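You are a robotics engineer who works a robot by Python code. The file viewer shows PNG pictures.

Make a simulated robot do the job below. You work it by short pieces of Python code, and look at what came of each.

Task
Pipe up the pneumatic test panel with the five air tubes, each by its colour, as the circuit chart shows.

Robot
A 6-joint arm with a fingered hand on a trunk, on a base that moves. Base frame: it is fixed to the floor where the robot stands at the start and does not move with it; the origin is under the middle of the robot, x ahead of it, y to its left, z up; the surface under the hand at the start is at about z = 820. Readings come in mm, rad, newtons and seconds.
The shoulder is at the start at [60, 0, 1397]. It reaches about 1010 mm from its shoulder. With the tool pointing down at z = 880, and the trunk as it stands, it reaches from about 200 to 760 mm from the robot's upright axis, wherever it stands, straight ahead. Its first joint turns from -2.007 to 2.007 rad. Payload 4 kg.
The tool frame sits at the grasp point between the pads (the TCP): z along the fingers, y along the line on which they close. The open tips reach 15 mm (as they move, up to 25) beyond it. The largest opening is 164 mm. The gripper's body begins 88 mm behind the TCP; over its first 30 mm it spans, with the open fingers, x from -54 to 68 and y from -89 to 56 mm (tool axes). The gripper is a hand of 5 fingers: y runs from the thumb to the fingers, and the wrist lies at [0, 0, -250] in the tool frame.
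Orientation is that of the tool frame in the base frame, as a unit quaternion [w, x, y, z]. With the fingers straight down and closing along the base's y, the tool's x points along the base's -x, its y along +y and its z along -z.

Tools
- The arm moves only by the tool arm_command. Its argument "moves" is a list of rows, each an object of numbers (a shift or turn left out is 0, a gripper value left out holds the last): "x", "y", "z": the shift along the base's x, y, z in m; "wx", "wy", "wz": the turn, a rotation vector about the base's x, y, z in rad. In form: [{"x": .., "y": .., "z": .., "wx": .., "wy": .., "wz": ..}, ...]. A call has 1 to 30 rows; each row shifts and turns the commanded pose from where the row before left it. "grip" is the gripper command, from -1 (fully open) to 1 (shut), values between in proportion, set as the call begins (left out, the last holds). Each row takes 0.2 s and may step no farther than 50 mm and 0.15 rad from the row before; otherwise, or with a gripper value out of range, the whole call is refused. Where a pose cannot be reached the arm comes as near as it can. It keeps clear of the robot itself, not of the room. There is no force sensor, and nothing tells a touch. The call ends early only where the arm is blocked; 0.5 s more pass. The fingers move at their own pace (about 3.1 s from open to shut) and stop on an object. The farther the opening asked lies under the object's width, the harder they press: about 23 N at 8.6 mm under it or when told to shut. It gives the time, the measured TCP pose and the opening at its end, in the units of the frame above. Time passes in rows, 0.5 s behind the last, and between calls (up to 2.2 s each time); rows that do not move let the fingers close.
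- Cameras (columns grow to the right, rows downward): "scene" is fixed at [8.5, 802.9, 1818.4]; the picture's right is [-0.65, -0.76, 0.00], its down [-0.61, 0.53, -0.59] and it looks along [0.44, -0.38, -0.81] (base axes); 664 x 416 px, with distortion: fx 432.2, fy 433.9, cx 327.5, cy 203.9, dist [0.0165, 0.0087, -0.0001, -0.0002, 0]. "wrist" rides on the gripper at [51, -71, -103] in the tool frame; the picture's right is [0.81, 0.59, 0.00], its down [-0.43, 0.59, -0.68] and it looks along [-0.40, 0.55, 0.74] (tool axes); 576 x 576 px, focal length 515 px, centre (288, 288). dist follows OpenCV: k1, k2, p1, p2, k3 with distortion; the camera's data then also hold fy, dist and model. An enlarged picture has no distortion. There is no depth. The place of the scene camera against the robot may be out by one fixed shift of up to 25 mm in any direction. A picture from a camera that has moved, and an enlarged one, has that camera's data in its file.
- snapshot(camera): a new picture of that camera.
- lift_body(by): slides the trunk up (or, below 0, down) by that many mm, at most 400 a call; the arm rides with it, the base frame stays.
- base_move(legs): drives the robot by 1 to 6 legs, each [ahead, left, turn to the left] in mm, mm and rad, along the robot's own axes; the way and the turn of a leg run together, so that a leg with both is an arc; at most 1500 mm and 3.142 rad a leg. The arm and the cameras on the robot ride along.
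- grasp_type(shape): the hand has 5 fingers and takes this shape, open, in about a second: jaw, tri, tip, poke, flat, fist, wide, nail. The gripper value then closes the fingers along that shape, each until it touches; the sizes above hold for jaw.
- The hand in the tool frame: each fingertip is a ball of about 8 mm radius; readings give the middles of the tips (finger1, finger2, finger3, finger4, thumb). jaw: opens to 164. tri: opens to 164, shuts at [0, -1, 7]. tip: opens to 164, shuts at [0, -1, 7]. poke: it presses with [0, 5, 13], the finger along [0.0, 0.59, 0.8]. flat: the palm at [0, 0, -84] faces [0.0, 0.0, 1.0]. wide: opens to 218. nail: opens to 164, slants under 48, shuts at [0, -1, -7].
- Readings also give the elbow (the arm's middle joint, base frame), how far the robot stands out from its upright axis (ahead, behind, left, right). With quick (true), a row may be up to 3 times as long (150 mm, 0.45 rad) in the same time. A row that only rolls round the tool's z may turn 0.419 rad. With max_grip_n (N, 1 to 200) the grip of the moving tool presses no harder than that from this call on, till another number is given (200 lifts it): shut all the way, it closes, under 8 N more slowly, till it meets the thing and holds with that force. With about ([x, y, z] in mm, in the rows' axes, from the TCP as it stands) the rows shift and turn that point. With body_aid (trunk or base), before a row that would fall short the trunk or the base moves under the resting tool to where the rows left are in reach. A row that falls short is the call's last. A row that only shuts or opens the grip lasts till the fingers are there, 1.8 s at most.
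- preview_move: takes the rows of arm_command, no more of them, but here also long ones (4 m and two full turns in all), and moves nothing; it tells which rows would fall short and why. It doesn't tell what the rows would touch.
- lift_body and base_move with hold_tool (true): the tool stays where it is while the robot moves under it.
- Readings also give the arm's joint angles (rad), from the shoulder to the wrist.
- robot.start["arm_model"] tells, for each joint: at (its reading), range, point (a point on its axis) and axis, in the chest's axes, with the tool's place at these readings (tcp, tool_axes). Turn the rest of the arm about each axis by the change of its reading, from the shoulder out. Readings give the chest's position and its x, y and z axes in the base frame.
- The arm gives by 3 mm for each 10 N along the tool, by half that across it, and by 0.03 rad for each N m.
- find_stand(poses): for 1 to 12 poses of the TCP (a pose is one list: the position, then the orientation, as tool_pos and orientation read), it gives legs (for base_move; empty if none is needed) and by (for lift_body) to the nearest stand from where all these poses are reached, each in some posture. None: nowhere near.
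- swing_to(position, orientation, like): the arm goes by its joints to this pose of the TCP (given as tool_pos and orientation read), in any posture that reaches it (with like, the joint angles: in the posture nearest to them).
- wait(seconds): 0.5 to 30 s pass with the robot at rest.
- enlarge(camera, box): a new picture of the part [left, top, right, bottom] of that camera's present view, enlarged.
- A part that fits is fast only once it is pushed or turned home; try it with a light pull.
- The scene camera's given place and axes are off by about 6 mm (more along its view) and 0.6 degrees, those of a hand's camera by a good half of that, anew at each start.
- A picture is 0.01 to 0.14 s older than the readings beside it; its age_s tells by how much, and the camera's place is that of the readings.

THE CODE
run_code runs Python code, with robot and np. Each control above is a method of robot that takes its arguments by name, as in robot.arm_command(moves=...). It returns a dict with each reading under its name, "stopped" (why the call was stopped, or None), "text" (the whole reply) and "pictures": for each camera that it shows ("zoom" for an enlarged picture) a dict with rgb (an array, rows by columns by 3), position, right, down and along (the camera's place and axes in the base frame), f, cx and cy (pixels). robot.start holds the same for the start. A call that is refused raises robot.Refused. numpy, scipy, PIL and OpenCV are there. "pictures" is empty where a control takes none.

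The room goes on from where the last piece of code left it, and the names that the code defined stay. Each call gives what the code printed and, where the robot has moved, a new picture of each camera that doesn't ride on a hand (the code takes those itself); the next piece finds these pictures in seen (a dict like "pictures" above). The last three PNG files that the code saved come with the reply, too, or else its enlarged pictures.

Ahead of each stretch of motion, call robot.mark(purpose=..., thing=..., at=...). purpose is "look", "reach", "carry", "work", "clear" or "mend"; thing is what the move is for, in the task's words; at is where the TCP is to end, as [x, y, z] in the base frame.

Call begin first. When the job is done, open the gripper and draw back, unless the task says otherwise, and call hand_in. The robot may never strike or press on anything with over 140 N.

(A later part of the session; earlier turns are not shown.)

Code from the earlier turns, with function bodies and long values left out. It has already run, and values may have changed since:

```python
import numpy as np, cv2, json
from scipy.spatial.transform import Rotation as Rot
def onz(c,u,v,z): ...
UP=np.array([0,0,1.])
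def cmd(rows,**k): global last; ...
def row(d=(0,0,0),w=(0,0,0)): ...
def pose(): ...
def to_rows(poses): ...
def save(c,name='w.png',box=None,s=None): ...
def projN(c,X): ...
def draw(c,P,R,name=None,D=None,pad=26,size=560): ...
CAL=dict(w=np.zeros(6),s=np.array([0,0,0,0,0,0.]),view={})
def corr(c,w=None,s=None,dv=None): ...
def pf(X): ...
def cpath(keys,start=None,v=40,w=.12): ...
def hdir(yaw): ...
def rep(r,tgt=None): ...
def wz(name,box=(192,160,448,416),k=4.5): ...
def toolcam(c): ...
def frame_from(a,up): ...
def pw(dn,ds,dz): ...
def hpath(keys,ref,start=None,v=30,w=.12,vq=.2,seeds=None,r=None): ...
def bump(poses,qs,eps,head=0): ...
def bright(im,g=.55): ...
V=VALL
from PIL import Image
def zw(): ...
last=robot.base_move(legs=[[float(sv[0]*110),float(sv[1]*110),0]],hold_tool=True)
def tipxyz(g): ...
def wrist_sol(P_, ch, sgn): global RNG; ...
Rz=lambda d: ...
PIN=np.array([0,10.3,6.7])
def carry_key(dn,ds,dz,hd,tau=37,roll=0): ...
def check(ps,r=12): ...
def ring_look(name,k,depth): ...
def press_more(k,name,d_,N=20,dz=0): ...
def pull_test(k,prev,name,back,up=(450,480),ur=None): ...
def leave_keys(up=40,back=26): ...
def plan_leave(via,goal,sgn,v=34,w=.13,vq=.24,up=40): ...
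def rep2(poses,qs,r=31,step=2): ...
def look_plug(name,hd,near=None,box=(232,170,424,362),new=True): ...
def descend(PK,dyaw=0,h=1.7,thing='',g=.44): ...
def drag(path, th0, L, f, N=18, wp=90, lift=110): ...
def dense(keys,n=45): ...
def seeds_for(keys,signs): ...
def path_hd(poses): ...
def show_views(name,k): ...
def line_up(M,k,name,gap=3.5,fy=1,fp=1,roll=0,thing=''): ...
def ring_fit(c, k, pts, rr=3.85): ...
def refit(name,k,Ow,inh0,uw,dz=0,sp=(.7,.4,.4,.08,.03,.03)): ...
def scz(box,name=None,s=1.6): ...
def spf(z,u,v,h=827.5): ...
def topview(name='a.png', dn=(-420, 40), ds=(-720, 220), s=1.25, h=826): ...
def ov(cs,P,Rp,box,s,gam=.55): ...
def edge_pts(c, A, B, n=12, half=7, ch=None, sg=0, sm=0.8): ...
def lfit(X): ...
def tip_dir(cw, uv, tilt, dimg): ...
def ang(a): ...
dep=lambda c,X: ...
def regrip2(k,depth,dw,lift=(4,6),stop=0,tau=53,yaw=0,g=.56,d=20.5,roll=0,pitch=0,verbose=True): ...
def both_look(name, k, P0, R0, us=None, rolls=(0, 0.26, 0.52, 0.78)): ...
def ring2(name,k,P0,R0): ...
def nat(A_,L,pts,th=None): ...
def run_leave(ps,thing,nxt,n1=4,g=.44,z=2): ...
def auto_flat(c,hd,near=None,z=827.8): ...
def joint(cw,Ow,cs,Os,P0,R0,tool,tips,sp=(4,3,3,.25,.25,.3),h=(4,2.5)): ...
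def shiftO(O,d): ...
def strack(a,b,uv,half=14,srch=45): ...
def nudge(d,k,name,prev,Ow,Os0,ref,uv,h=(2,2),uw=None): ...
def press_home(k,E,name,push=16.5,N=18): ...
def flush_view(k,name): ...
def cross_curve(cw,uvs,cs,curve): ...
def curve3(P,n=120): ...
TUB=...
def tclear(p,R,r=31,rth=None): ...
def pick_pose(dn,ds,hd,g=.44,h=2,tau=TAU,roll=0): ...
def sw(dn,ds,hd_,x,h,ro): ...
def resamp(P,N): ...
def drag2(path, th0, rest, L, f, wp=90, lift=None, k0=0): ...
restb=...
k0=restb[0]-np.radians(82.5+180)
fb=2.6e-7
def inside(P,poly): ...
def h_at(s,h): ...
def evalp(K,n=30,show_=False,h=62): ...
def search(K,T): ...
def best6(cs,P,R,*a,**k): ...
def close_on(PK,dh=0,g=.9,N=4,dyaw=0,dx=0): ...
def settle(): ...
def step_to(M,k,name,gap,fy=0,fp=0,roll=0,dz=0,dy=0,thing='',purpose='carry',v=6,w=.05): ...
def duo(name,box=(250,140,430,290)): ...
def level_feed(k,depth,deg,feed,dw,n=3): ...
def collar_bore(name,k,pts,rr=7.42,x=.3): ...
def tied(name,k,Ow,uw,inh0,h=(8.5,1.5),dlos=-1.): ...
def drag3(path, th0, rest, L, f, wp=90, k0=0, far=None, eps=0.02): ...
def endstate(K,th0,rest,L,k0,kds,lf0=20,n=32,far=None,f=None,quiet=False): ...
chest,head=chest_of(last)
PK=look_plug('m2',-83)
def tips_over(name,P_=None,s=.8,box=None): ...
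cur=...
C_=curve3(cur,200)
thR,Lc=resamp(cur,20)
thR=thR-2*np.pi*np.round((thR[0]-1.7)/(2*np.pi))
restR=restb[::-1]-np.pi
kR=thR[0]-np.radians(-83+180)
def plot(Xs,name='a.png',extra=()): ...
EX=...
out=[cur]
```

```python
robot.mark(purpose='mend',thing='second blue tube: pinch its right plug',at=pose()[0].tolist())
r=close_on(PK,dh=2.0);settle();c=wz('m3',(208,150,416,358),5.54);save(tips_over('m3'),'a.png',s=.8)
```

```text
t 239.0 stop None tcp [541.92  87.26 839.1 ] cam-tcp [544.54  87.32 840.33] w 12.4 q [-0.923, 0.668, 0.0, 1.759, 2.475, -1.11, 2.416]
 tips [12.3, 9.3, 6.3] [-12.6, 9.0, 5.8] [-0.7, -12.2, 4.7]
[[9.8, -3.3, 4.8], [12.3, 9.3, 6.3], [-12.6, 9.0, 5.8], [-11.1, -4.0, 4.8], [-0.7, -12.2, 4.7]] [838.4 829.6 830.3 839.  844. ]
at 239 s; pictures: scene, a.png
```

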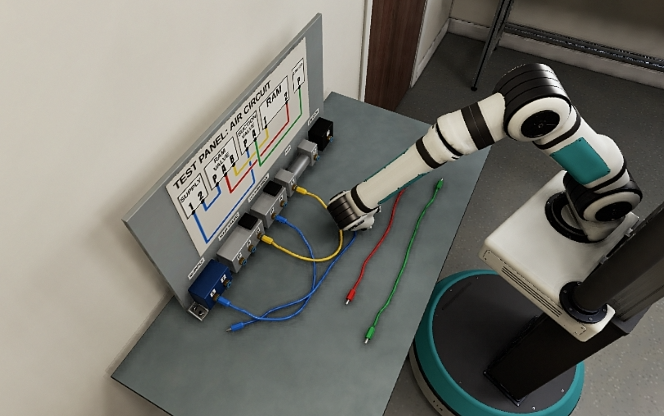

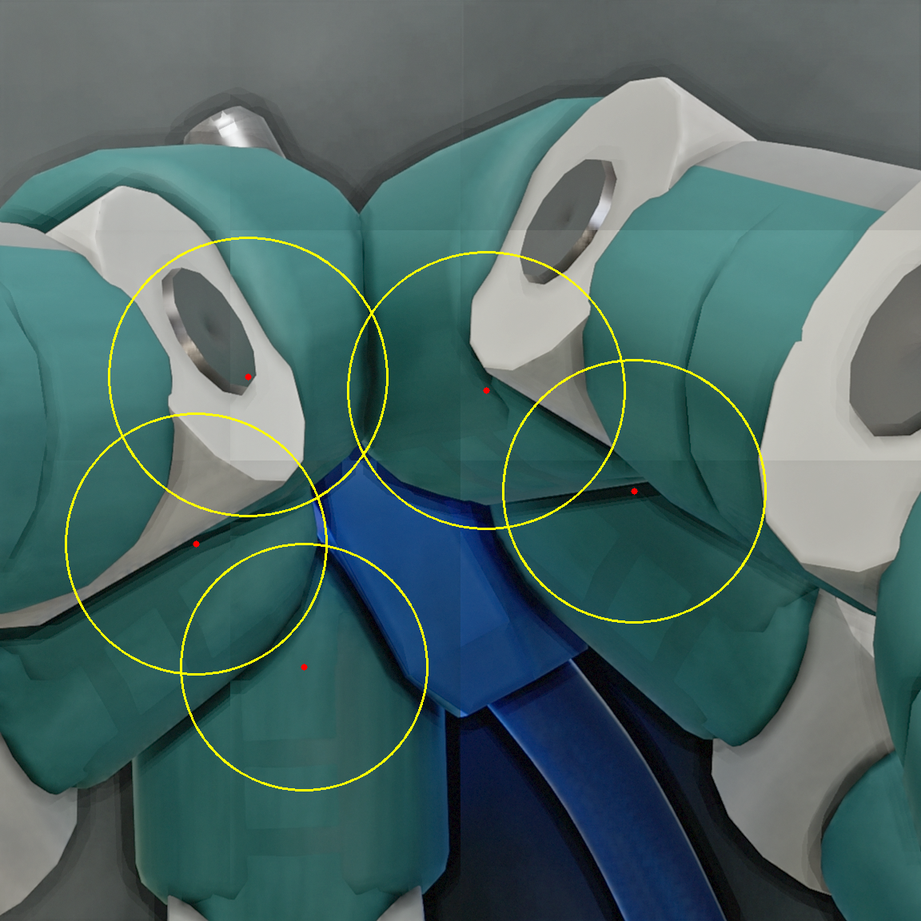

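```python
p,R=pose();print(pf(p+R@PIN)[0].round(1))
keys=[carry_key(-186,-398,-32,-85,41),carry_key(-240,-430,-14,-97,46),carry_key(-290,-478,-22,-101,44),carry_key(-296,-490,-43,-101,38)]
ps=cpath(keys,v=24,w=.1)
if check(ps):
    robot.mark(purpose='mend',thing='second blue tube: draw it back from under the first loop',at=ps[-1][0].tolist())
    r=cmd(to_rows(ps));rep(r,ps[-1]);print(zw());settle();c=wz('m4',(208,150,416,358),5.54);save(tips_over('m4'),'a.png',s=.6);topview('b.png')
```

```text
[-175.5 -396.6  -47.6]
11 rows; j5 [np.float64(2.48), np.float64(2.5), np.float64(2.54), np.float64(2.54)] j6 [np.float64(-1.12), np.float64(-1.27), np.float64(-1.29), np.float64(-1.12)] end [-0.83  0.47  2.12  2.55 -1.08  2.64] err 0.0001 min clear (np.float64(93.5), 'f4', 'R1')
every row is in reach

t 241.4 stop None tcp [419.18  -4.57 843.1 ] cam-tcp [419.38  -5.3  843.89] w 12.0 q [-0.827, 0.463, 0.0, 2.129, 2.55, -1.075, 2.637]
 tips [11.8, 9.4, 6.7] [-12.6, 9.0, 5.8] [-0.7, -12.2, 4.7]
 err [-2.35 -0.9  -1.14] rot(mrad) [ 0.58  7.68 -2.15]
[842.2 832.9 833.7 842.5 847.7]
at 241 s; pictures: scene, a.png, b.png
```

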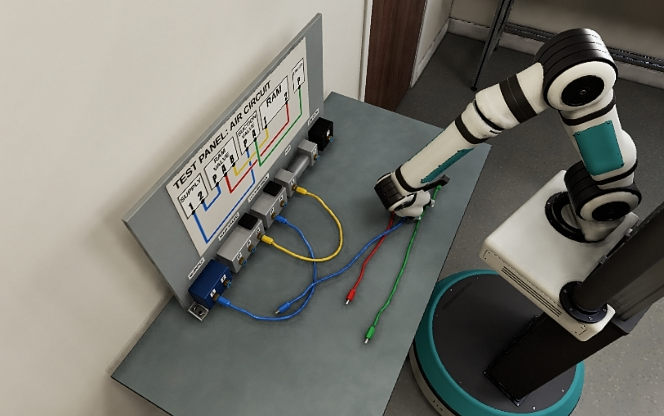

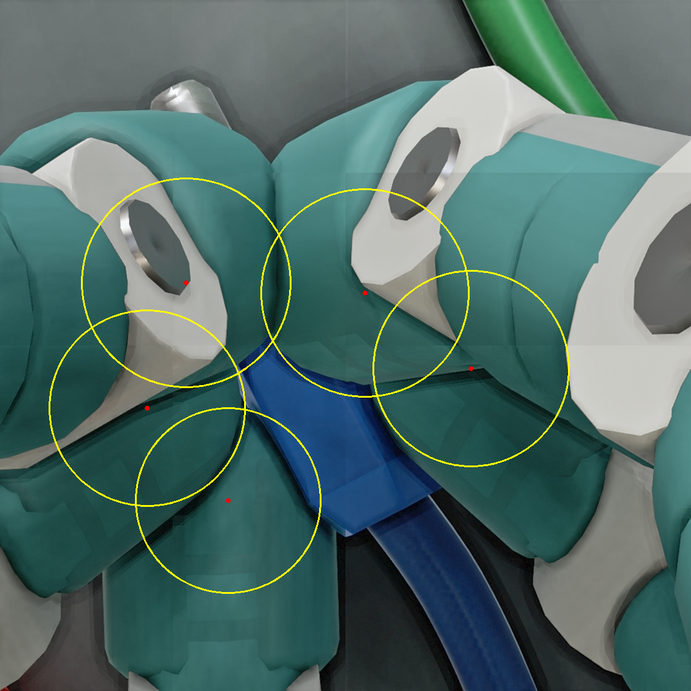

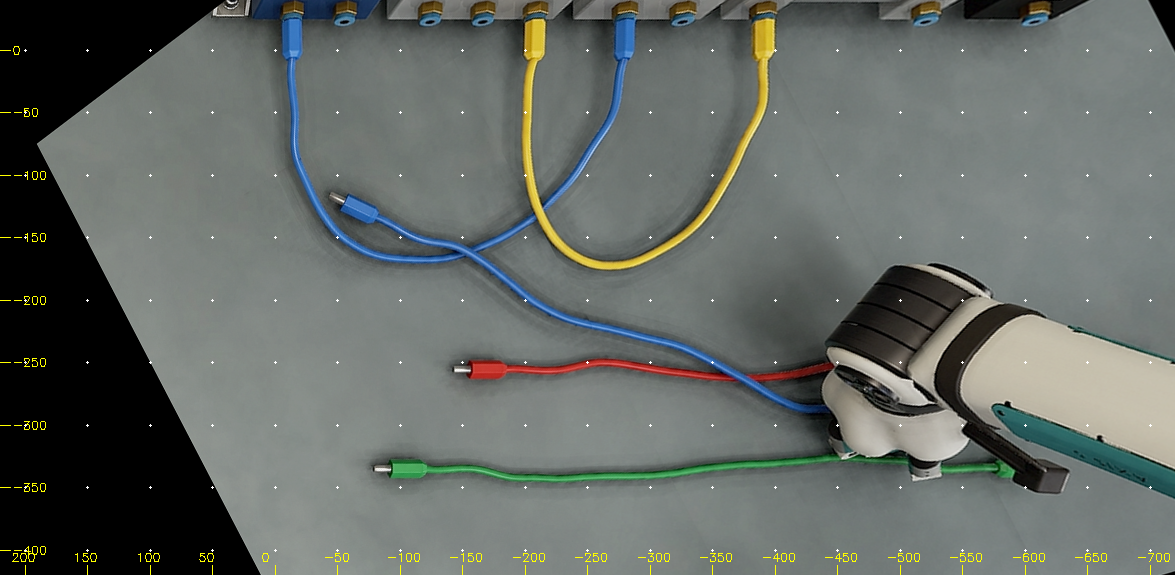

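```python
z3=scz((236,262,346,332),'a.png',1.7)
for d_ in(0,10,20,30,40):
    m=np.array([-130,-73])-d_*np.array([np.cos(np.radians(68)),np.sin(np.radians(68))]);print(d_,m.round(0),[tclear(*pick_pose(*m,66,h=2,tau=np.radians(37),g=g),49-41*g) for g in(.44,)])
```

```text
0 [-130.  -73.] [(np.float64(-2.9), 'f4', 'b1', [-141.0, -34.0, -34.0], [-4.0, -1.0, 8.0])]
10 [-134.  -82.] [(np.float64(-0.7), 'f3', 'b1', [-167.0, -81.0, -50.0], [8.0, -3.0, 8.0])]
20 [-137.  -92.] [(np.float64(-0.6), 'f3', 'b1', [-169.0, -88.0, -51.0], [8.0, -3.0, 8.0])]
30 [-141. -101.] [(np.float64(-1.7), 'f3', 'b1', [-170.0, -99.0, -52.0], [5.0, -1.0, 9.0])]
40 [-145. -110.] [(np.float64(-3.7), 'f3', 'b1', [-170.0, -106.0, -52.0], [4.0, -1.0, 7.0])]
at 241 s; pictures: a.png
```

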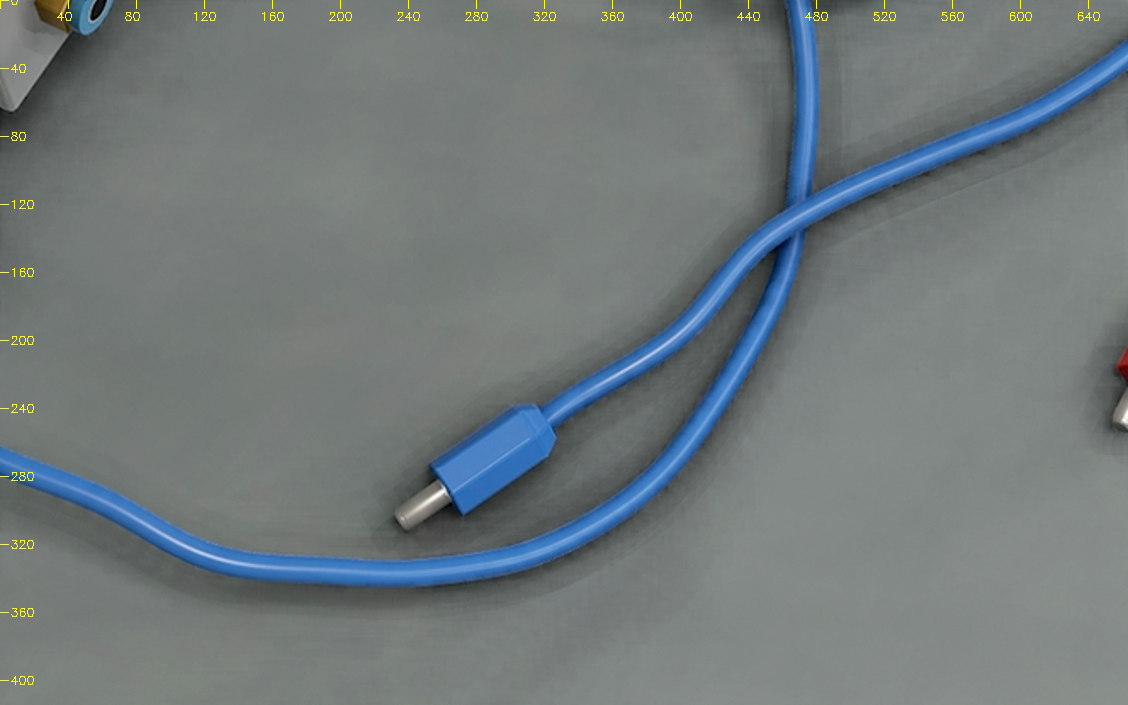

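```python
p,R=pose();m=pf(p+R@PIN)[0];print(m.round(1))
ps=cpath([carry_key(m[0]+4,m[1]-20,-45,-97,37)],v=9,w=.05)
robot.mark(purpose='mend',thing='second blue tube: draw it back from under the first loop',at=ps[-1][0].tolist())
r=cmd(to_rows(ps));rep(r,ps[-1]);print(zw());settle()
z3=scz((256,267,326,322),'a.png',1.7)
cs=corr(z3);best=None
for ro in(-.26,0,.26,.52):
  for sh in(0,8,16):
    X=pw(-124,-62-sh,-48.5);o=best6([cs],X,frame_from(hdir(CAL['yaw']+np.radians(68)),UP)@Rot.from_euler('x',ro).as_matrix(),n=4,sp=(2,2,.5,.1,.04,.05))
    if best is None or o[0]>best[0]: best=o
o=best;e=Rot.from_matrix(o[2]).as_euler('ZYX',degrees=True);e[0]-=np.degrees(CAL['yaw']);print(o[0],pf(o[1]).round(1),pf(o[1]-o[2][:,0]*21).round(1),e.round(1));save(draw(cs,o[1],o[2],size=600,pad=30),'b.png',s=1)
```

```text
[-298.4 -490.9  -44.1]
t 242.7 stop None tcp [424.4  -24.02 841.3 ] cam-tcp [423.54 -25.24 841.46] w 12.0 q [-0.789, 0.426, 0.0, 2.182, 2.478, -1.004, 2.606]
 tips [11.8, 9.4, 6.7] [-12.6, 9.0, 5.8] [-0.7, -12.2, 4.7]
 err [ 0.23  0.34 -1.5 ] rot(mrad) [ 3.31 -6.98  0.7 ]
[839.5 830.4 831.5 840.1 845. ]
29.20340227569849 [[-121.8  -74.   -48.6]] [[-131.   -92.8  -46.4]] [63.8  5.9  2.5]
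at 243 s; pictures: scene, a.png, b.png
```

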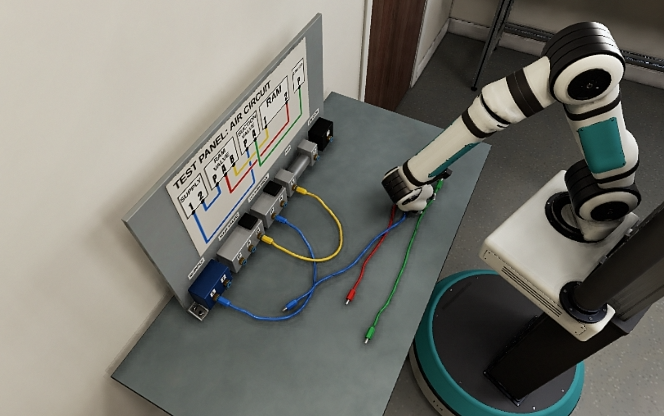

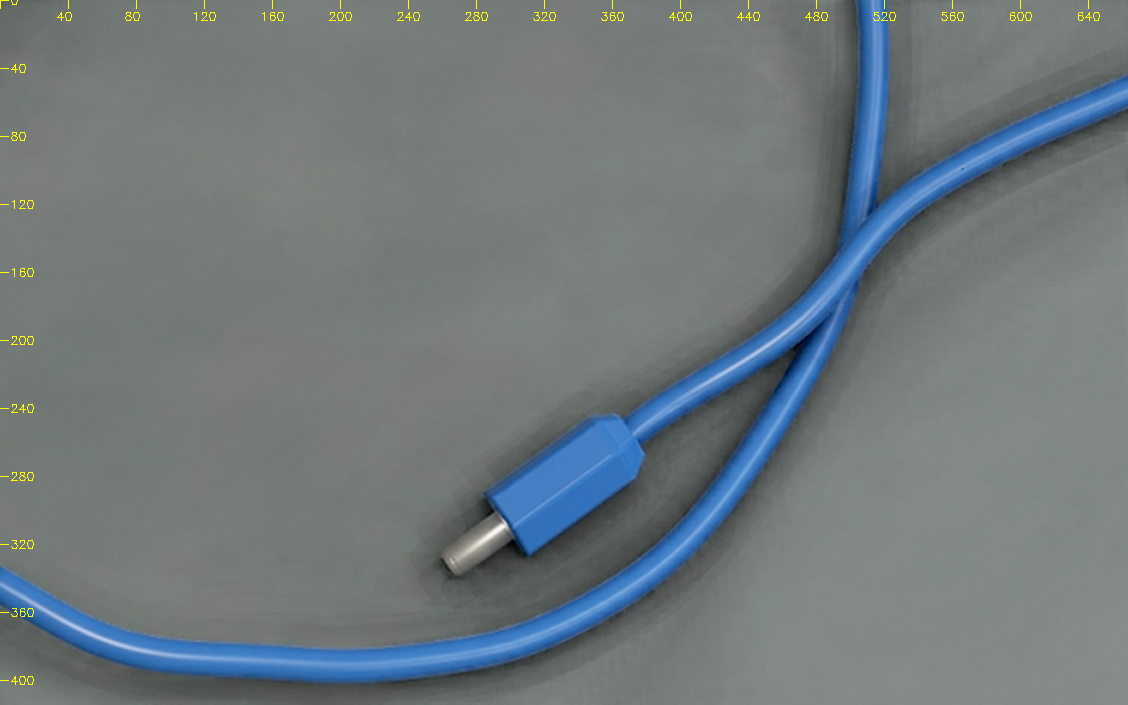

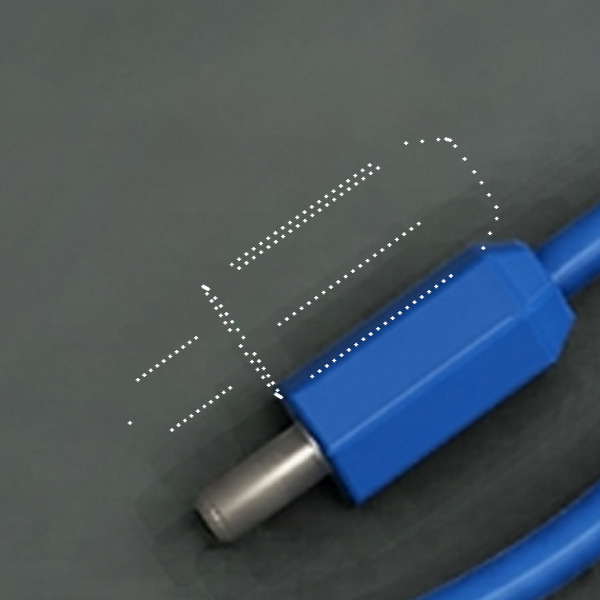

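```python
f_=spf(z3,299,308);r_=spf(z3,370,256);print(f_,r_,np.degrees(np.arctan2(*(f_-r_)[::-1])))
best=None
for ro in(-.26,0,.26,.52):
    X=pw(*f_,-48.5);o=best6([cs],X,frame_from(hdir(CAL['yaw']+np.arctan2(*(f_-r_)[::-1])),UP)@Rot.from_euler('x',ro).as_matrix(),n=6,sp=(1,1,.5,.1,.04,.05))
    if best is None or o[0]>best[0]: best=o
o=best;e=Rot.from_matrix(o[2]).as_euler('ZYX',degrees=True);e[0]-=np.degrees(CAL['yaw']);print(o[0],pf(o[1]).round(1),pf(o[1]-o[2][:,0]*21).round(1),e.round(1));save(draw(cs,o[1],o[2],size=600,pad=30),'b.png',s=1)
for uv,h in(((0,343),858),((90,383),852),((200,391),843),((300,377),835),((390,333),828),((440,270),825),((500,160),827),((514,60),833)): print(uv,spf(z3,*uv,h),h-820.8)
```

```text
[-134.   -68.4] [-145.2  -93.7] 66.12161486154864
76.36984178492753 [[-133.   -69.1  -51.9]] [[-142.5  -87.6  -49.1]] [62.8  7.7 -2.3]
(0, 343) [-67.7  -7.5] 37.200000000000045
(90, 383) [-96.8 -11.1] 31.200000000000045
(200, 391) [-125.1  -26.8] 22.200000000000045
(300, 377) [-147.8  -47. ] 14.200000000000045
(390, 333) [-163.6  -74.3] 7.2000000000000455
(440, 270) [-166.6 -100.8] 4.2000000000000455
(500, 160) [-166.  -141.9] 6.2000000000000455
(514, 60) [-154.6 -172.7] 12.200000000000045
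at 243 s; pictures: b.png
```

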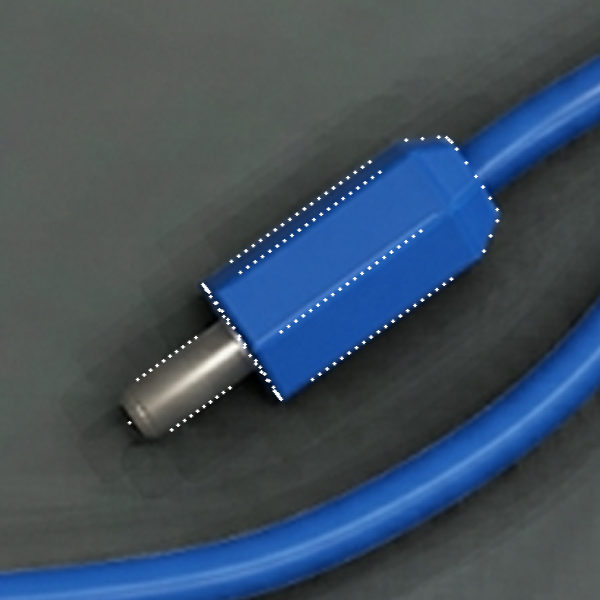

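```python
TUB['b1']=curve3([(-28,0,-1),(-67,-5,-9),(-97,-10,-19),(-125,-26,-31),(-148,-47,-41),(-163,-74,-49),(-167,-101,-52),(-166,-142,-50),(-155,-173,-43),(-132,-208,-30),(-106,-228,-20),(-81,-241,-11),(-54,-249,-4),(-28,-253,0)])
for hd,tau in((64,30),(64,35)):
    g_=pick_pose(-143,-87,hd,h=2.5,tau=np.radians(tau))
    for sg in(1,-1): print(hd,tau,sg,wrist_sol(g_,chest,sg).round(2))
    print(tclear(*g_,31))
for K in[(-125,-70,-20,55,38),(-100,-45,0,35,42),(-70,-30,3,12,43),(-45,-40,0,0,43),(-45,-40,0,0,37)]:
    g_=carry_key(*K);print(K,[wrist_sol(g_,chest,sg)[4:].round(2).tolist() for sg in(1,-1)])
print(np.array(last['joint angles']).round(2))
```

```text
64 30 1 [-1.01  0.72  0.    1.58  0.58  0.43  2.18]
64 30 -1 [-1.01  0.72  0.    1.58  3.72 -0.43 -0.96]
(np.float64(-6.5), 'f3', 'b1', [-164.0, -79.0, -50.0], [4.0, -1.0, 4.0])
64 35 1 [-1.    0.7   0.    1.65  0.87  0.36  1.88]
64 35 -1 [-1.    0.7   0.    1.65  4.01 -0.36 -1.26]
(np.float64(-6.6), 'f3', 'b1', [-164.0, -79.0, -50.0], [4.0, -1.0, 4.0])
(-125, -70, -20, 55, 38) [[0.88, 0.25, 2.03], [4.02, -0.25, -1.11]]
(-100, -45, 0, 35, 42) [[-0.65, 0.15, 3.88], [2.49, -0.15, 0.74]]
(-70, -30, 3, 12, 43) [[-0.97, 0.5, 4.53], [2.17, -0.5, 1.39]]
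(-45, -40, 0, 0, 43) [[-0.92, 0.68, 4.61], [2.22, -0.68, 1.47]]
(-45, -40, 0, 0, 37) [[-0.71, 0.73, 4.4], [2.44, -0.73, 1.26]]
[-0.79  0.43  0.    2.18  2.48 -1.    2.61]
at 243 s; pictures: none, as the robot has not moved
```

```python
def release_rows(n=3,u=2.6):
    p,R=pose();a=R@[0,-1,0.];a[2]=0;a/=np.linalg.norm(a);return [(p+(a*u+UP*(u+.3))*i,R) for i in range(n+1)]
pre=release_rows();goal=pick_pose(-141,-88,64,h=23,tau=np.radians(31));qg=wrist_sol(goal,chest,1)
p1,R1=pre[-1]
poses,qs=hpath([(p1+UP*22,R1),pw(-235,-330,25),pw(-165,-150,22),goal],np.array([0,0,7.]),start=pre[-1],seeds=[None,None,None,qg],v=38,w=.13,vq=.24)
rep2(poses,qs);print([tclear(*P_,31)[:3] for P_ in poses[::2]])
for e in np.arange(-.02,.021,.004):
    ps=pre[:-1]+list(bump(poses,qs,e,head));t=robot.preview_move(moves=to_rows(ps))['text'];print(round(e,3),t[:22],end='; ')
```

```text
0 [-296. -527.  -32.] tau 37 [ 2.48 -1.01  2.59] (np.float64(229.7), 'f4', 'R2') low -1
2 [-294. -520.   -0.] tau 36 [ 2.49 -1.05  2.51] (np.float64(231.0), 'f4', 'R2') low 31
4 [-279. -466.   16.] tau 36 [ 2.45 -1.04  2.43] (np.float64(211.5), 'f4', 'R1') low 47
6 [-260. -404.   23.] tau 37 [ 2.37 -1.01  2.37] (np.float64(188.1), 'f4', 'R1') low 53
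8 [-241. -346.   25.] tau 39 [ 2.27 -0.96  2.32] (np.float64(178.7), 'f4', 'R1') low 54
10 [-223. -300.   25.] tau 41 [ 2.12 -0.88  2.28] (np.float64(166.1), 'f4', 'SP') low 53
12 [-207. -258.   25.] tau 43 [ 1.96 -0.76  2.25] (np.float64(154.2), 'f4', 'SP') low 52
14 [-192. -220.   24.] tau 45 [ 1.76 -0.62  2.23] (np.float64(140.2), 'th', 'SP') low 51
16 [-178. -184.   23.] tau 45 [ 1.55 -0.45  2.21] (np.float64(123.8), 'th', 'VB') low 50
18 [-166. -151.   22.] tau 44 [ 1.33 -0.26  2.2 ] (np.float64(113.9), 'f1', 'VB') low 49
20 [-154. -123.   16.] tau 42 [ 1.11 -0.06  2.19] (np.float64(101.3), 'f1', 'VB') low 44
22 [-144.  -98.    4.] tau 38 [0.88 0.16 2.18] (np.float64(89.1), 'f1', 'VB') low 34
24 [-136.  -78.   -8.] tau 34 [0.68 0.35 2.18] (np.float64(85.3), 'f1', 'VB') low 24
26 [-132.  -69.  -13.] tau 31 [0.58 0.45 2.18] (np.float64(77.8), 'f1', 'VP') low 20
[(np.float64(155.5), 'f3', 'y'), (np.float64(159.3), 'f3', 'y'), (np.float64(121.4), 'f3', 'y'), (np.float64(93.9), 'f3', 'y'), (np.float64(66.4), 'f3', 'y'), (np.float64(49.4), 'f3', 'y'), (np.float64(44.4), 'f3', 'y'), (np.float64(39.6), 'f2', 'y'), (np.float64(36.8), 'f2', 'y'), (np.float64(39.4), 'f2', 'b1'), (np.float64(34.6), 'f2', 'b1'), (np.float64(29.5), 'f3', 'b1'), (np.float64(17.4), 'f3', 'b1'), (np.float64(12.3), 'f3', 'b1')]
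-0.02 would fall short: row ; -0.016 would fall short: row ; -0.012 would fall short: row ; -0.008 would fall short: row ; -0.004 would fall short: row ; 0.0 every row is in reach
; 0.004 every row is in reach
; 0.008 every row is in reach
; 0.012 would fall short: row ; 0.016 would fall short: row ; 0.02 would fall short: row ;
at 243 s; pictures: scene
```

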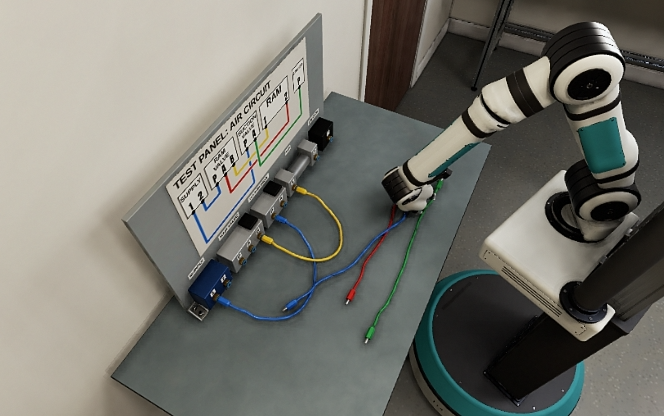

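```python
ps=pre[:-1]+list(bump(poses,qs,.004,head));rows=to_rows(ps);print(len(rows))
robot.mark(purpose='reach',thing='second blue tube: left plug',at=goal[0].tolist())
r=cmd(rows,grip=.44,max_grip_n=4);rep(r,goal);settle()
PK=look_plug('m5',64,near=pw(-139,-80,-48));topview('b.png')
```

```text
29
t 248.8 stop None tcp [591.66 415.08 868.9 ] cam-tcp [591.29 413.29 869.1 ] w 45.5 q [-1.009, 0.675, 0.0, 1.6, 0.59, 0.445, 2.171]
 tips [18.7, 25.3, 7.0] [-18.1, 24.4, 6.2] [-0.6, -31.3, 5.8]
 err [ 0.94 -2.31 -0.1 ] rot(mrad) [-5.52  0.73  0.6 ]
score 86 pinch place pf [-143.8  -88.7  -47.3] heading,pitch,roll [64.2  5.5 -0.2]
 tips rel. to pinch place (fwd,left,up) [[-0.2, -22.8, 21.1], [0.3, 14.0, 22.2]] hand yaw off -0.1
at 249 s; pictures: scene, a.png, b.png
```

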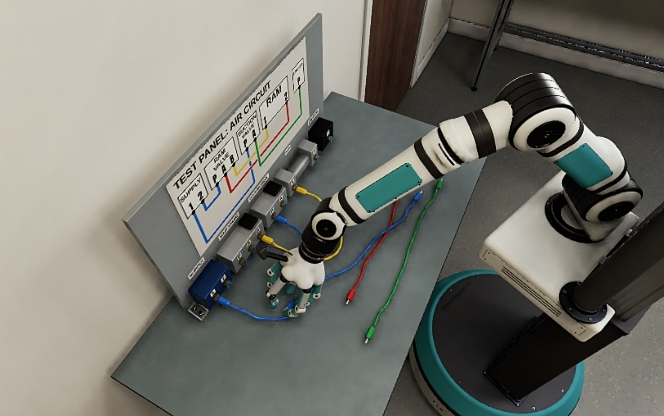

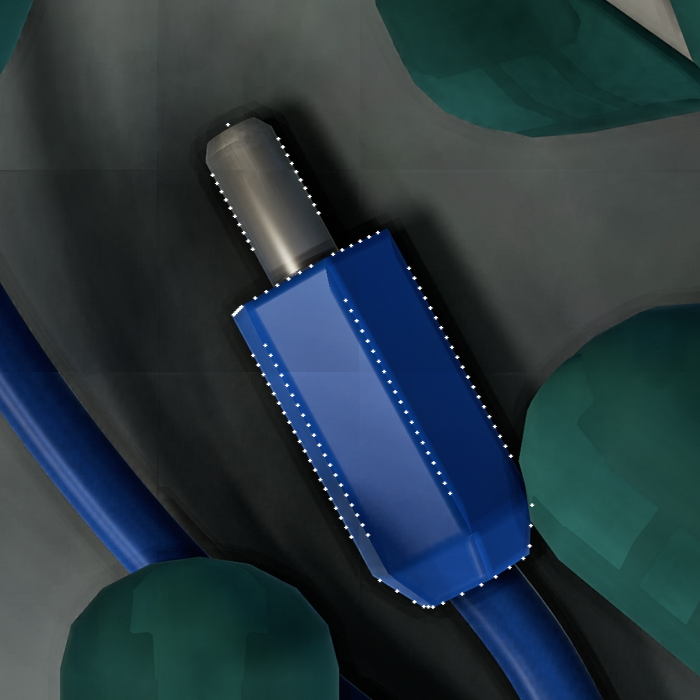

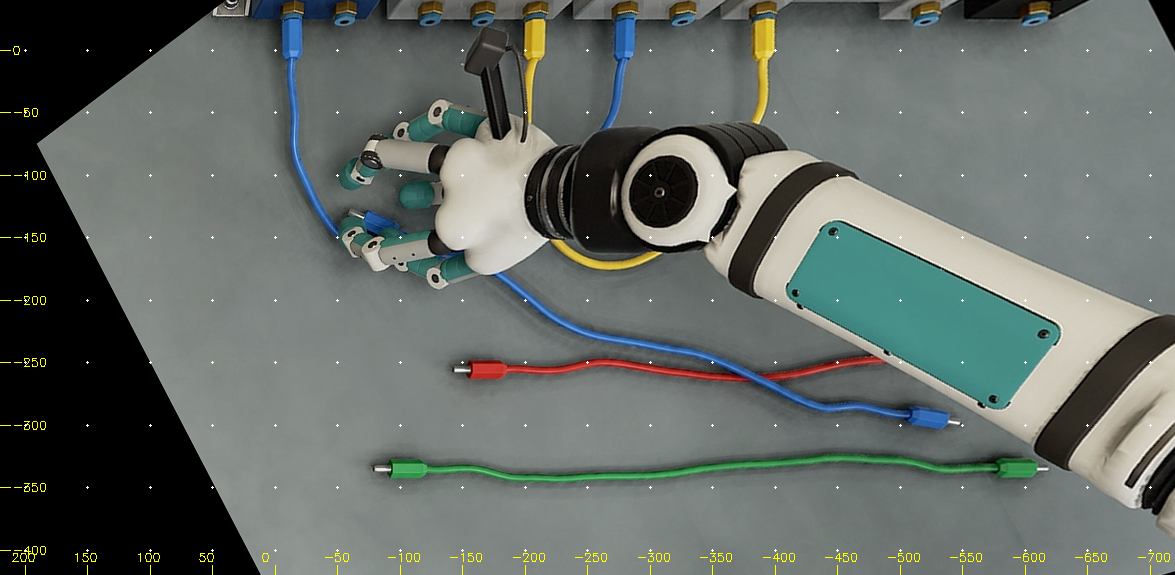

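```python
c=V['m5'];cw=corr(c);P,Rp,off,F,m_,hd=PK;m=P-Rp[:,0]*21
save(tips_over('m5'),'a.png',s=.8);print(c['rgb'].shape)
```

```text
(1152, 1152, 3)
at 249 s; pictures: a.png
```

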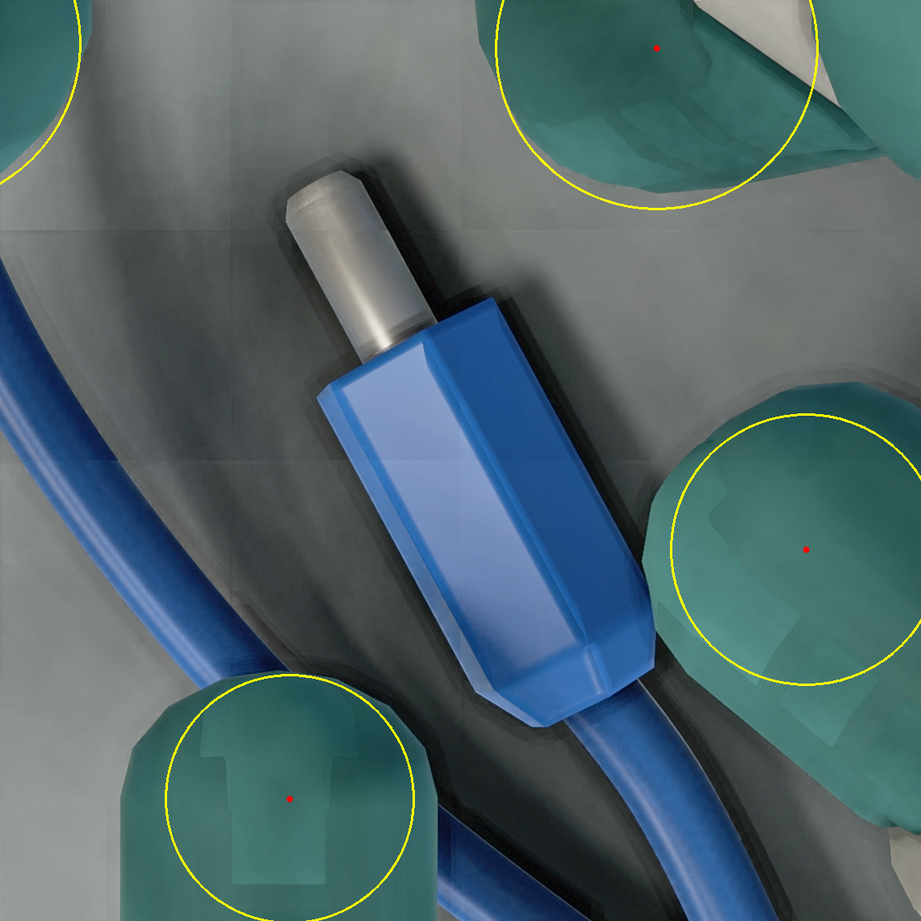

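```python
for uv,hs in(((0,345),(8,14)),((100,510),(6,11)),((235,675),(4,8)),((500,890),(3,5))):
    print(uv,[(h,(F.T@(onz(cw,uv[0]/.8,uv[1]/.8,821+h)-m)).round(1).tolist()) for h in hs])
print(m)
```

```text
(0, 345) [(8, [35.8, 26.0, -0.1]), (14, [35.5, 23.0, 5.9])]
(100, 510) [(6, [21.6, 26.9, -2.1]), (11, [21.8, 24.4, 2.9])]
(235, 675) [(4, [5.6, 25.2, -4.1]), (8, [6.1, 23.3, -0.1])]
(500, 890) [(3, [-18.3, 15.9, -5.1]), (5, [-17.8, 15.1, -3.1])]
[388.74 586.45 829.12]
at 249 s; pictures: none, as the robot has not moved
```

```python
a_,l_=F[:,0],F[:,1];p,R=pose();R2_=Rot.from_rotvec(UP*np.radians(-4)).as_matrix()@R;tm=R@tipxyz(.44);tm2=R2_@tipxyz(.44)
k1=(p+l_*2.0-UP*9,R);k2=(p+l_*2.0-UP*17.5,R);k3=(p+tm-tm2-l_*4.5-UP*21.8,R2_)
ps=cpath([k1,k2,k3],v=7,w=.05);robot.mark(purpose='reach',thing='second blue tube: left plug',at=k3[0].tolist());r=cmd(to_rows(ps));rep(r,k3);settle();print(zw())
PK=look_plug('m6',60,near=pw(-136,-82,-48));save(tips_over('m6'),'b.png',s=.7)
```

```text
t 250.7 stop None tcp [592.45 413.58 847.9 ] cam-tcp [593.49 411.99 849.04] w 45.4 q [-1.014, 0.707, 0.0, 1.607, 0.593, 0.386, 2.224]
 tips [18.7, 25.3, 7.0] [-20.0, 22.6, 6.0] [-0.6, -31.3, 5.8]
 err [-2.93  1.3   1.74] rot(mrad) [2.55 6.1  1.58]
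[847.8 830.  832.5 847.8 860. ]
score 82 pinch place pf [-144.   -88.4  -46.3] heading,pitch,roll [63.2  5.8 -0.2]
 tips rel. to pinch place (fwd,left,up) [[-1.4, -24.3, -0.1], [2.5, 14.2, 2.3]] hand yaw off -3.3
at 251 s; pictures: scene, a.png, b.png
```

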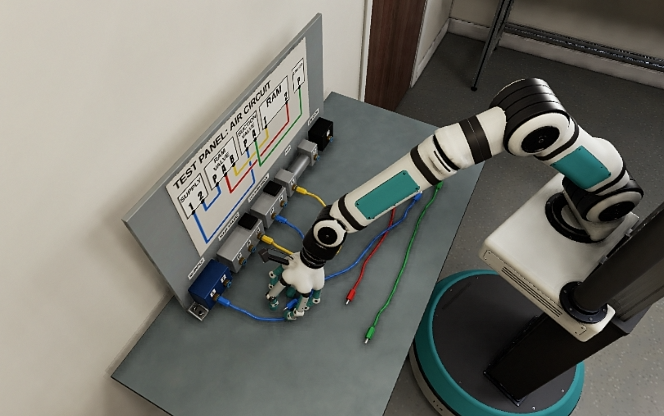

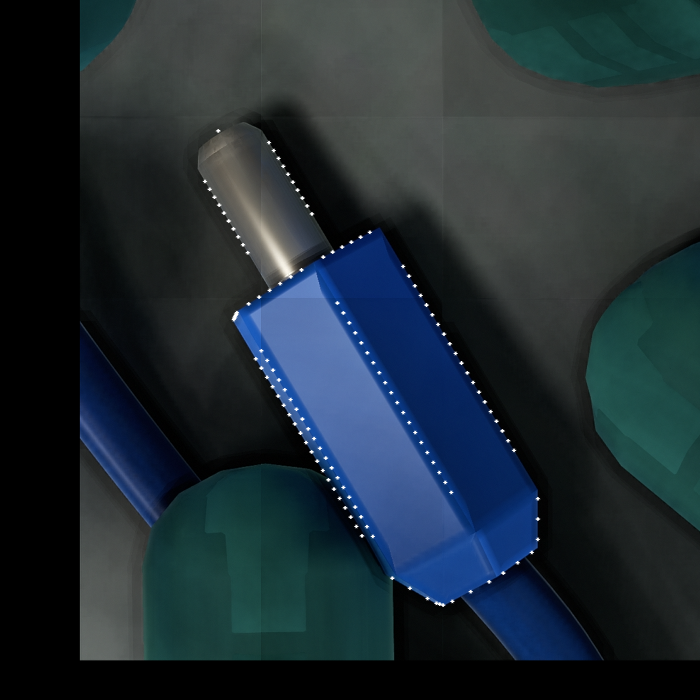

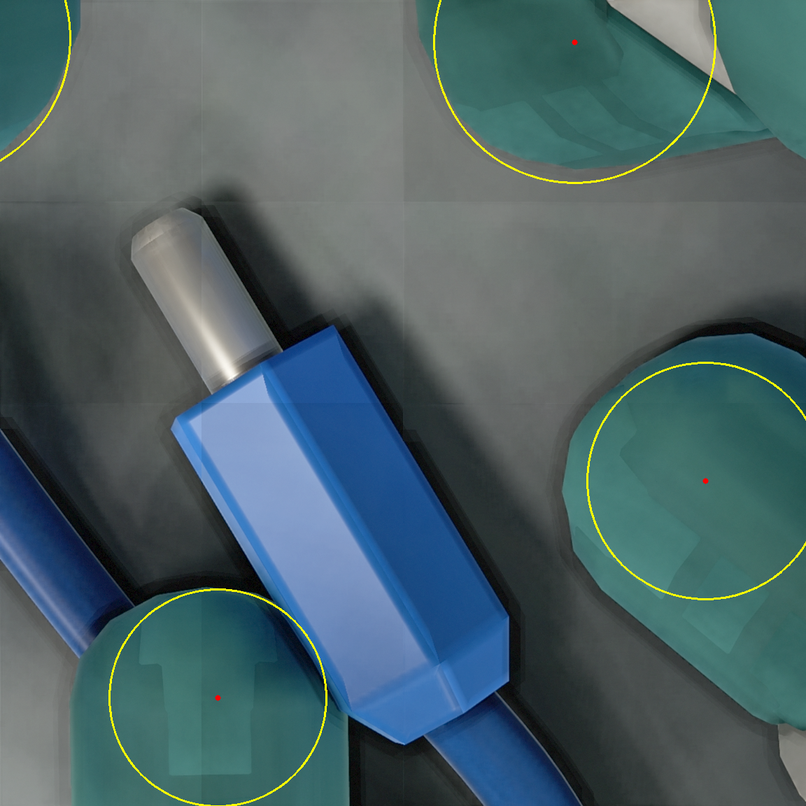

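```python
c=V['m6'];cw=corr(c);P,Rp,off,F,m_,hd=PK;m=P-Rp[:,0]*21
for uv,hs in(((0,480),(5,8)),((105,628),(4,7))):
    print(uv,[(h,(F.T@(onz(cw,uv[0]/.7,uv[1]/.7,821+h)-m)).round(1).tolist()) for h in hs])
c=wz('m6b',(160,220,416,476),4);save(tips_over('m6b'),'a.png',s=.9)
```

```text
(0, 480) [(5, [24.6, 22.8, -4.1]), (8, [24.6, 21.2, -1.1])]
(105, 628) [(4, [10.5, 22.9, -5.1]), (7, [10.8, 21.2, -2.1])]
at 251 s; pictures: a.png
```

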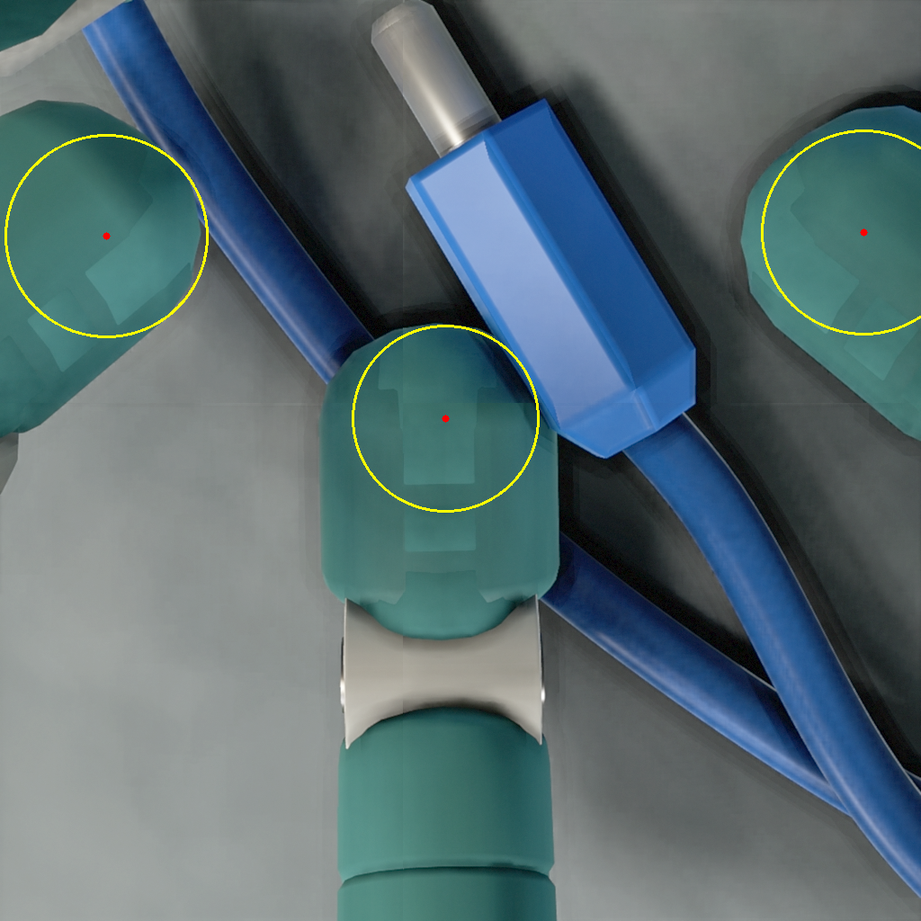

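```python
a_,l_=F[:,0],F[:,1]
robot.mark(purpose='reach',thing='second blue tube: left plug',at=(pose()[0]-l_*8).tolist())
r=cmd([row(UP*3.5),row(UP*.8-l_*2.5),row(-l_*2.8),row(-UP*2.5),row(-UP*1.8)]);rep(r);settle();print(zw())
PK=look_plug('m7',58,near=pw(-132,-84,-48));c=wz('m7b',(160,220,416,476),4);save(tips_over('m7b'),'b.png',s=.7)
```

```text
t 252.0 stop None tcp [599.89 410.91 846.2 ] cam-tcp [600.92 410.18 847.46] w 45.4 q [-1.007, 0.716, 0.0, 1.595, 0.595, 0.386, 2.215]
 tips [18.7, 25.3, 7.0] [-17.7, 23.3, 5.6] [-0.6, -31.3, 5.8]
[846.4 828.4 830.7 846.1 858.6]
score 88 pinch place pf [-135.8  -93.1  -47.1] heading,pitch,roll [53.7  5.6 -1.1]
 tips rel. to pinch place (fwd,left,up) [[4.7, -21.8, -0.9], [1.7, 14.5, 1.4]] hand yaw off 6.4
at 252 s; pictures: scene, a.png, b.png
```

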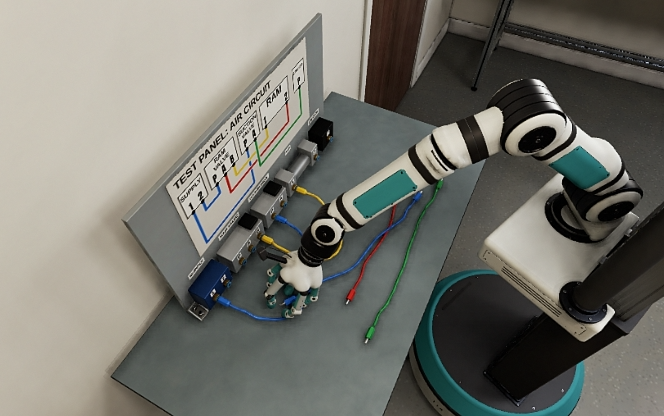

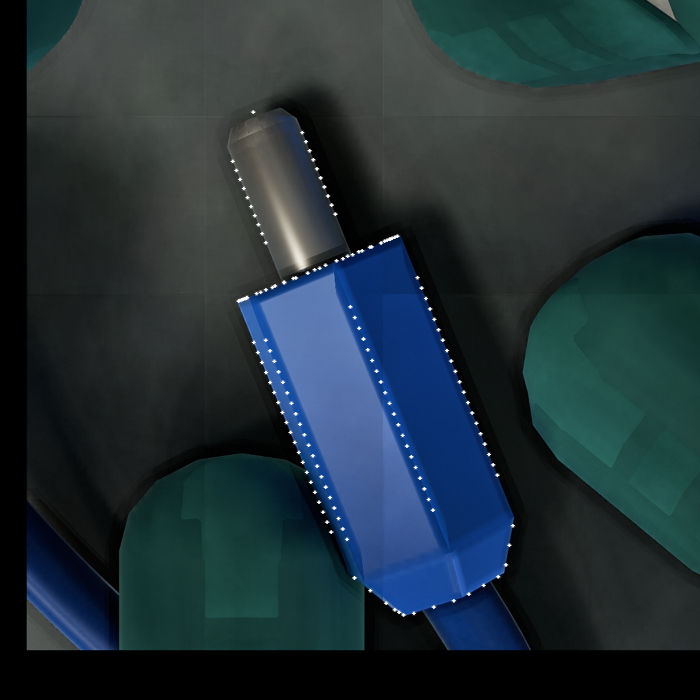

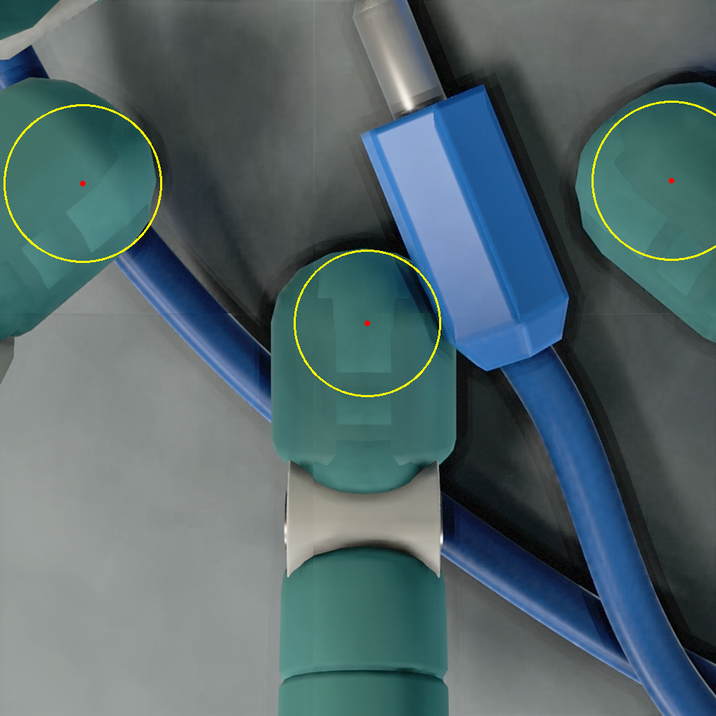

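```python
robot.mark(purpose='reach',thing='second blue tube: pinch its left plug',at=pose()[0].tolist())
r=close_on(PK,dh=1.2,dyaw=-5.5,dx=1.0);settle();c=wz('m8',(208,150,416,358),5.54);save(np.hstack([bright(V[n]['rgb'],.6) for n in('m3','m8')]),'a.png',s=.6)
```

```text
t 253.3 stop None tcp [592.52 402.23 839.8 ] cam-tcp [593.56 401.7  839.18] w 14.0 q [-1.021, 0.695, 0.0, 1.658, 0.548, 0.309, 2.347]
 tips [13.4, 10.4, 6.6] [-13.4, 10.4, 7.5] [-0.4, -11.5, 4.5]
[[10.4, -2.9, 5.3], [13.4, 10.4, 6.6], [-13.4, 10.4, 7.5], [-9.7, -3.5, 5.9], [-0.4, -11.5, 4.5]] [836.1 828.2 827.4 835.9 841.2]
at 253 s; pictures: scene, a.png
```

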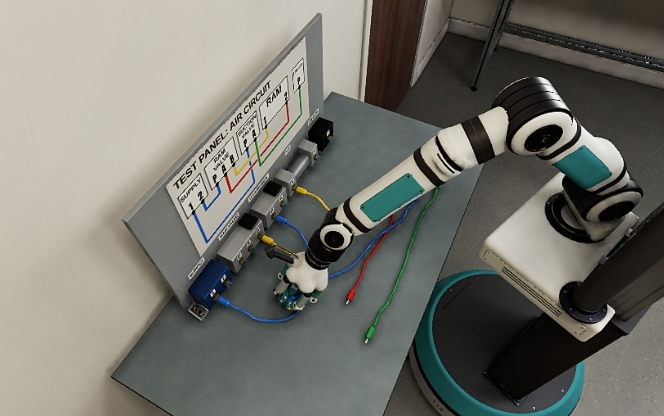

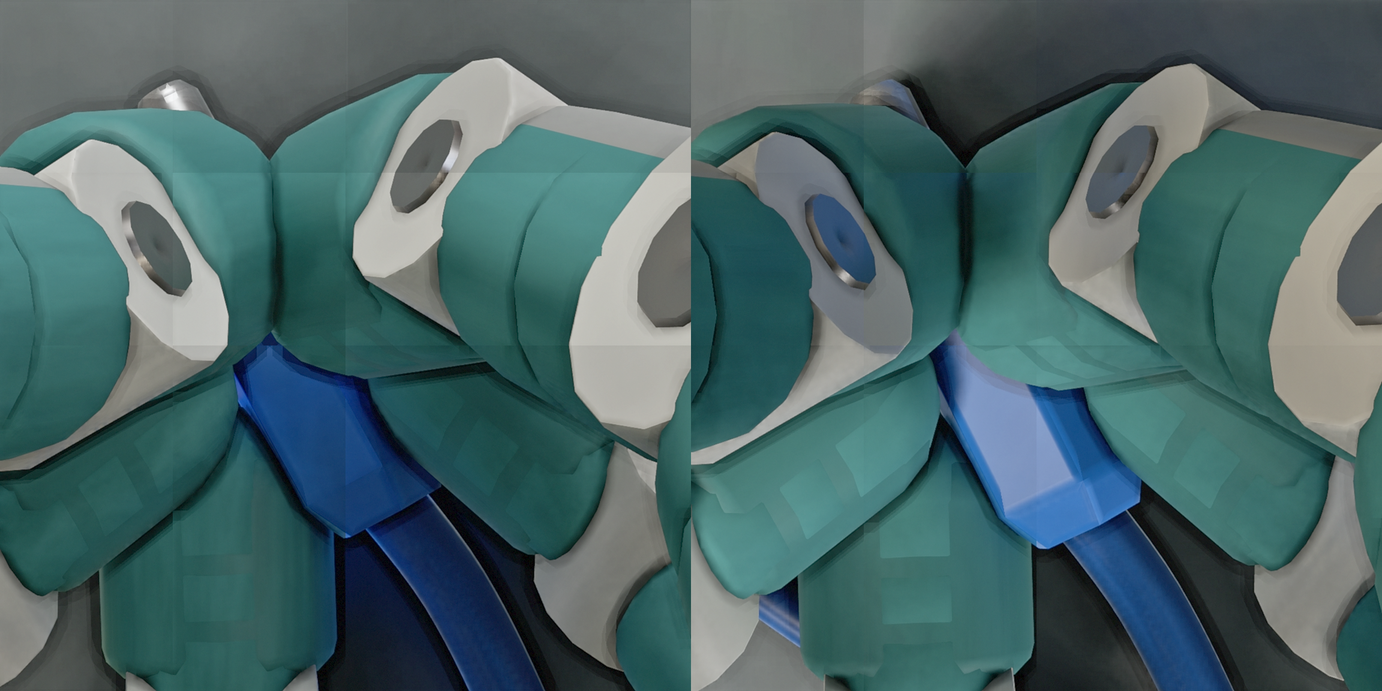

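```python
p,R=pose();m0=pf(p+R@PIN)[0];print(m0.round(1))
cur=np.array([(-140,-99),(-153,-120),(-165,-143),(-184,-170),(-216,-236),(-238,-324),(-264,-388),(-286,-436),(-291,-508)],float)
thL,Lc=resamp(cur,20);print(Lc,np.degrees(thL).round(0),np.degrees(restb).round(0),k0)
free_tip=[True]
outs=[cur]
for K in([(-136,-93,54),(-100,-62,32),(-65,-44,12),(-45,-40,0)],[(-136,-93,54),(-100,-45,36),(-66,-18,16),(-50,-26,4),(-45,-40,0)],[(-136,-93,54),(-100,-35,40),(-70,5,22),(-52,-12,8),(-45,-40,0)],[(-136,-93,54),(-95,-70,35),(-55,-50,25),(-45,-44,14)]):
    Ms,Fs,Hs,Xs,th=endstate(K,thL,restb,Lc,k0,-40,lf0=40);outs.append(Xs[-3])
plot(outs,extra=EX)
```

```text
[-132.9  -90.2  -48.3]
443.5060478135897 [238. 243. 237. 234. 239. 245. 250. 254. 257. 257. 256. 252. 248. 246. 244. 245. 249. 256. 267. 279.] [261. 275. 275. 263. 253. 251. 259. 268. 276. 282. 283. 276. 267. 261. 257. 255. 265. 281. 282. 267.] -0.034229396208160345
M [ 1.4  3.3  4.5  5.6  6.6  7.5  8.4  9.3 10.2 11.1 12.  11.1] held M 10.8 F [-0.56 -1.03] -> free heading 16 F(n,s) [0.89 0.68]
M [ 1.4  3.   4.   5.   5.9  6.9  8.   9.1 10.2 11.4  9.2  9.9] held M 9.9 F [-0.59 -0.9 ] -> free heading 14 F(n,s) [0.89 0.66]
M [ 1.4  2.8  3.7  4.6  5.5  6.6  7.9  9.1 10.   8.2  5.9  7.6] held M 8.1 F [-0.53 -0.61] -> free heading 11 F(n,s) [0.89 0.62]
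M [1.4 3.  4.  4.8 5.5 5.8 5.9 5.9 6.2 7.1 9.2 8.8] held M 8.3 F [-0.58 -1.05] -> free heading 23 F(n,s) [0.87 0.75]
at 253 s; pictures: a.png
```

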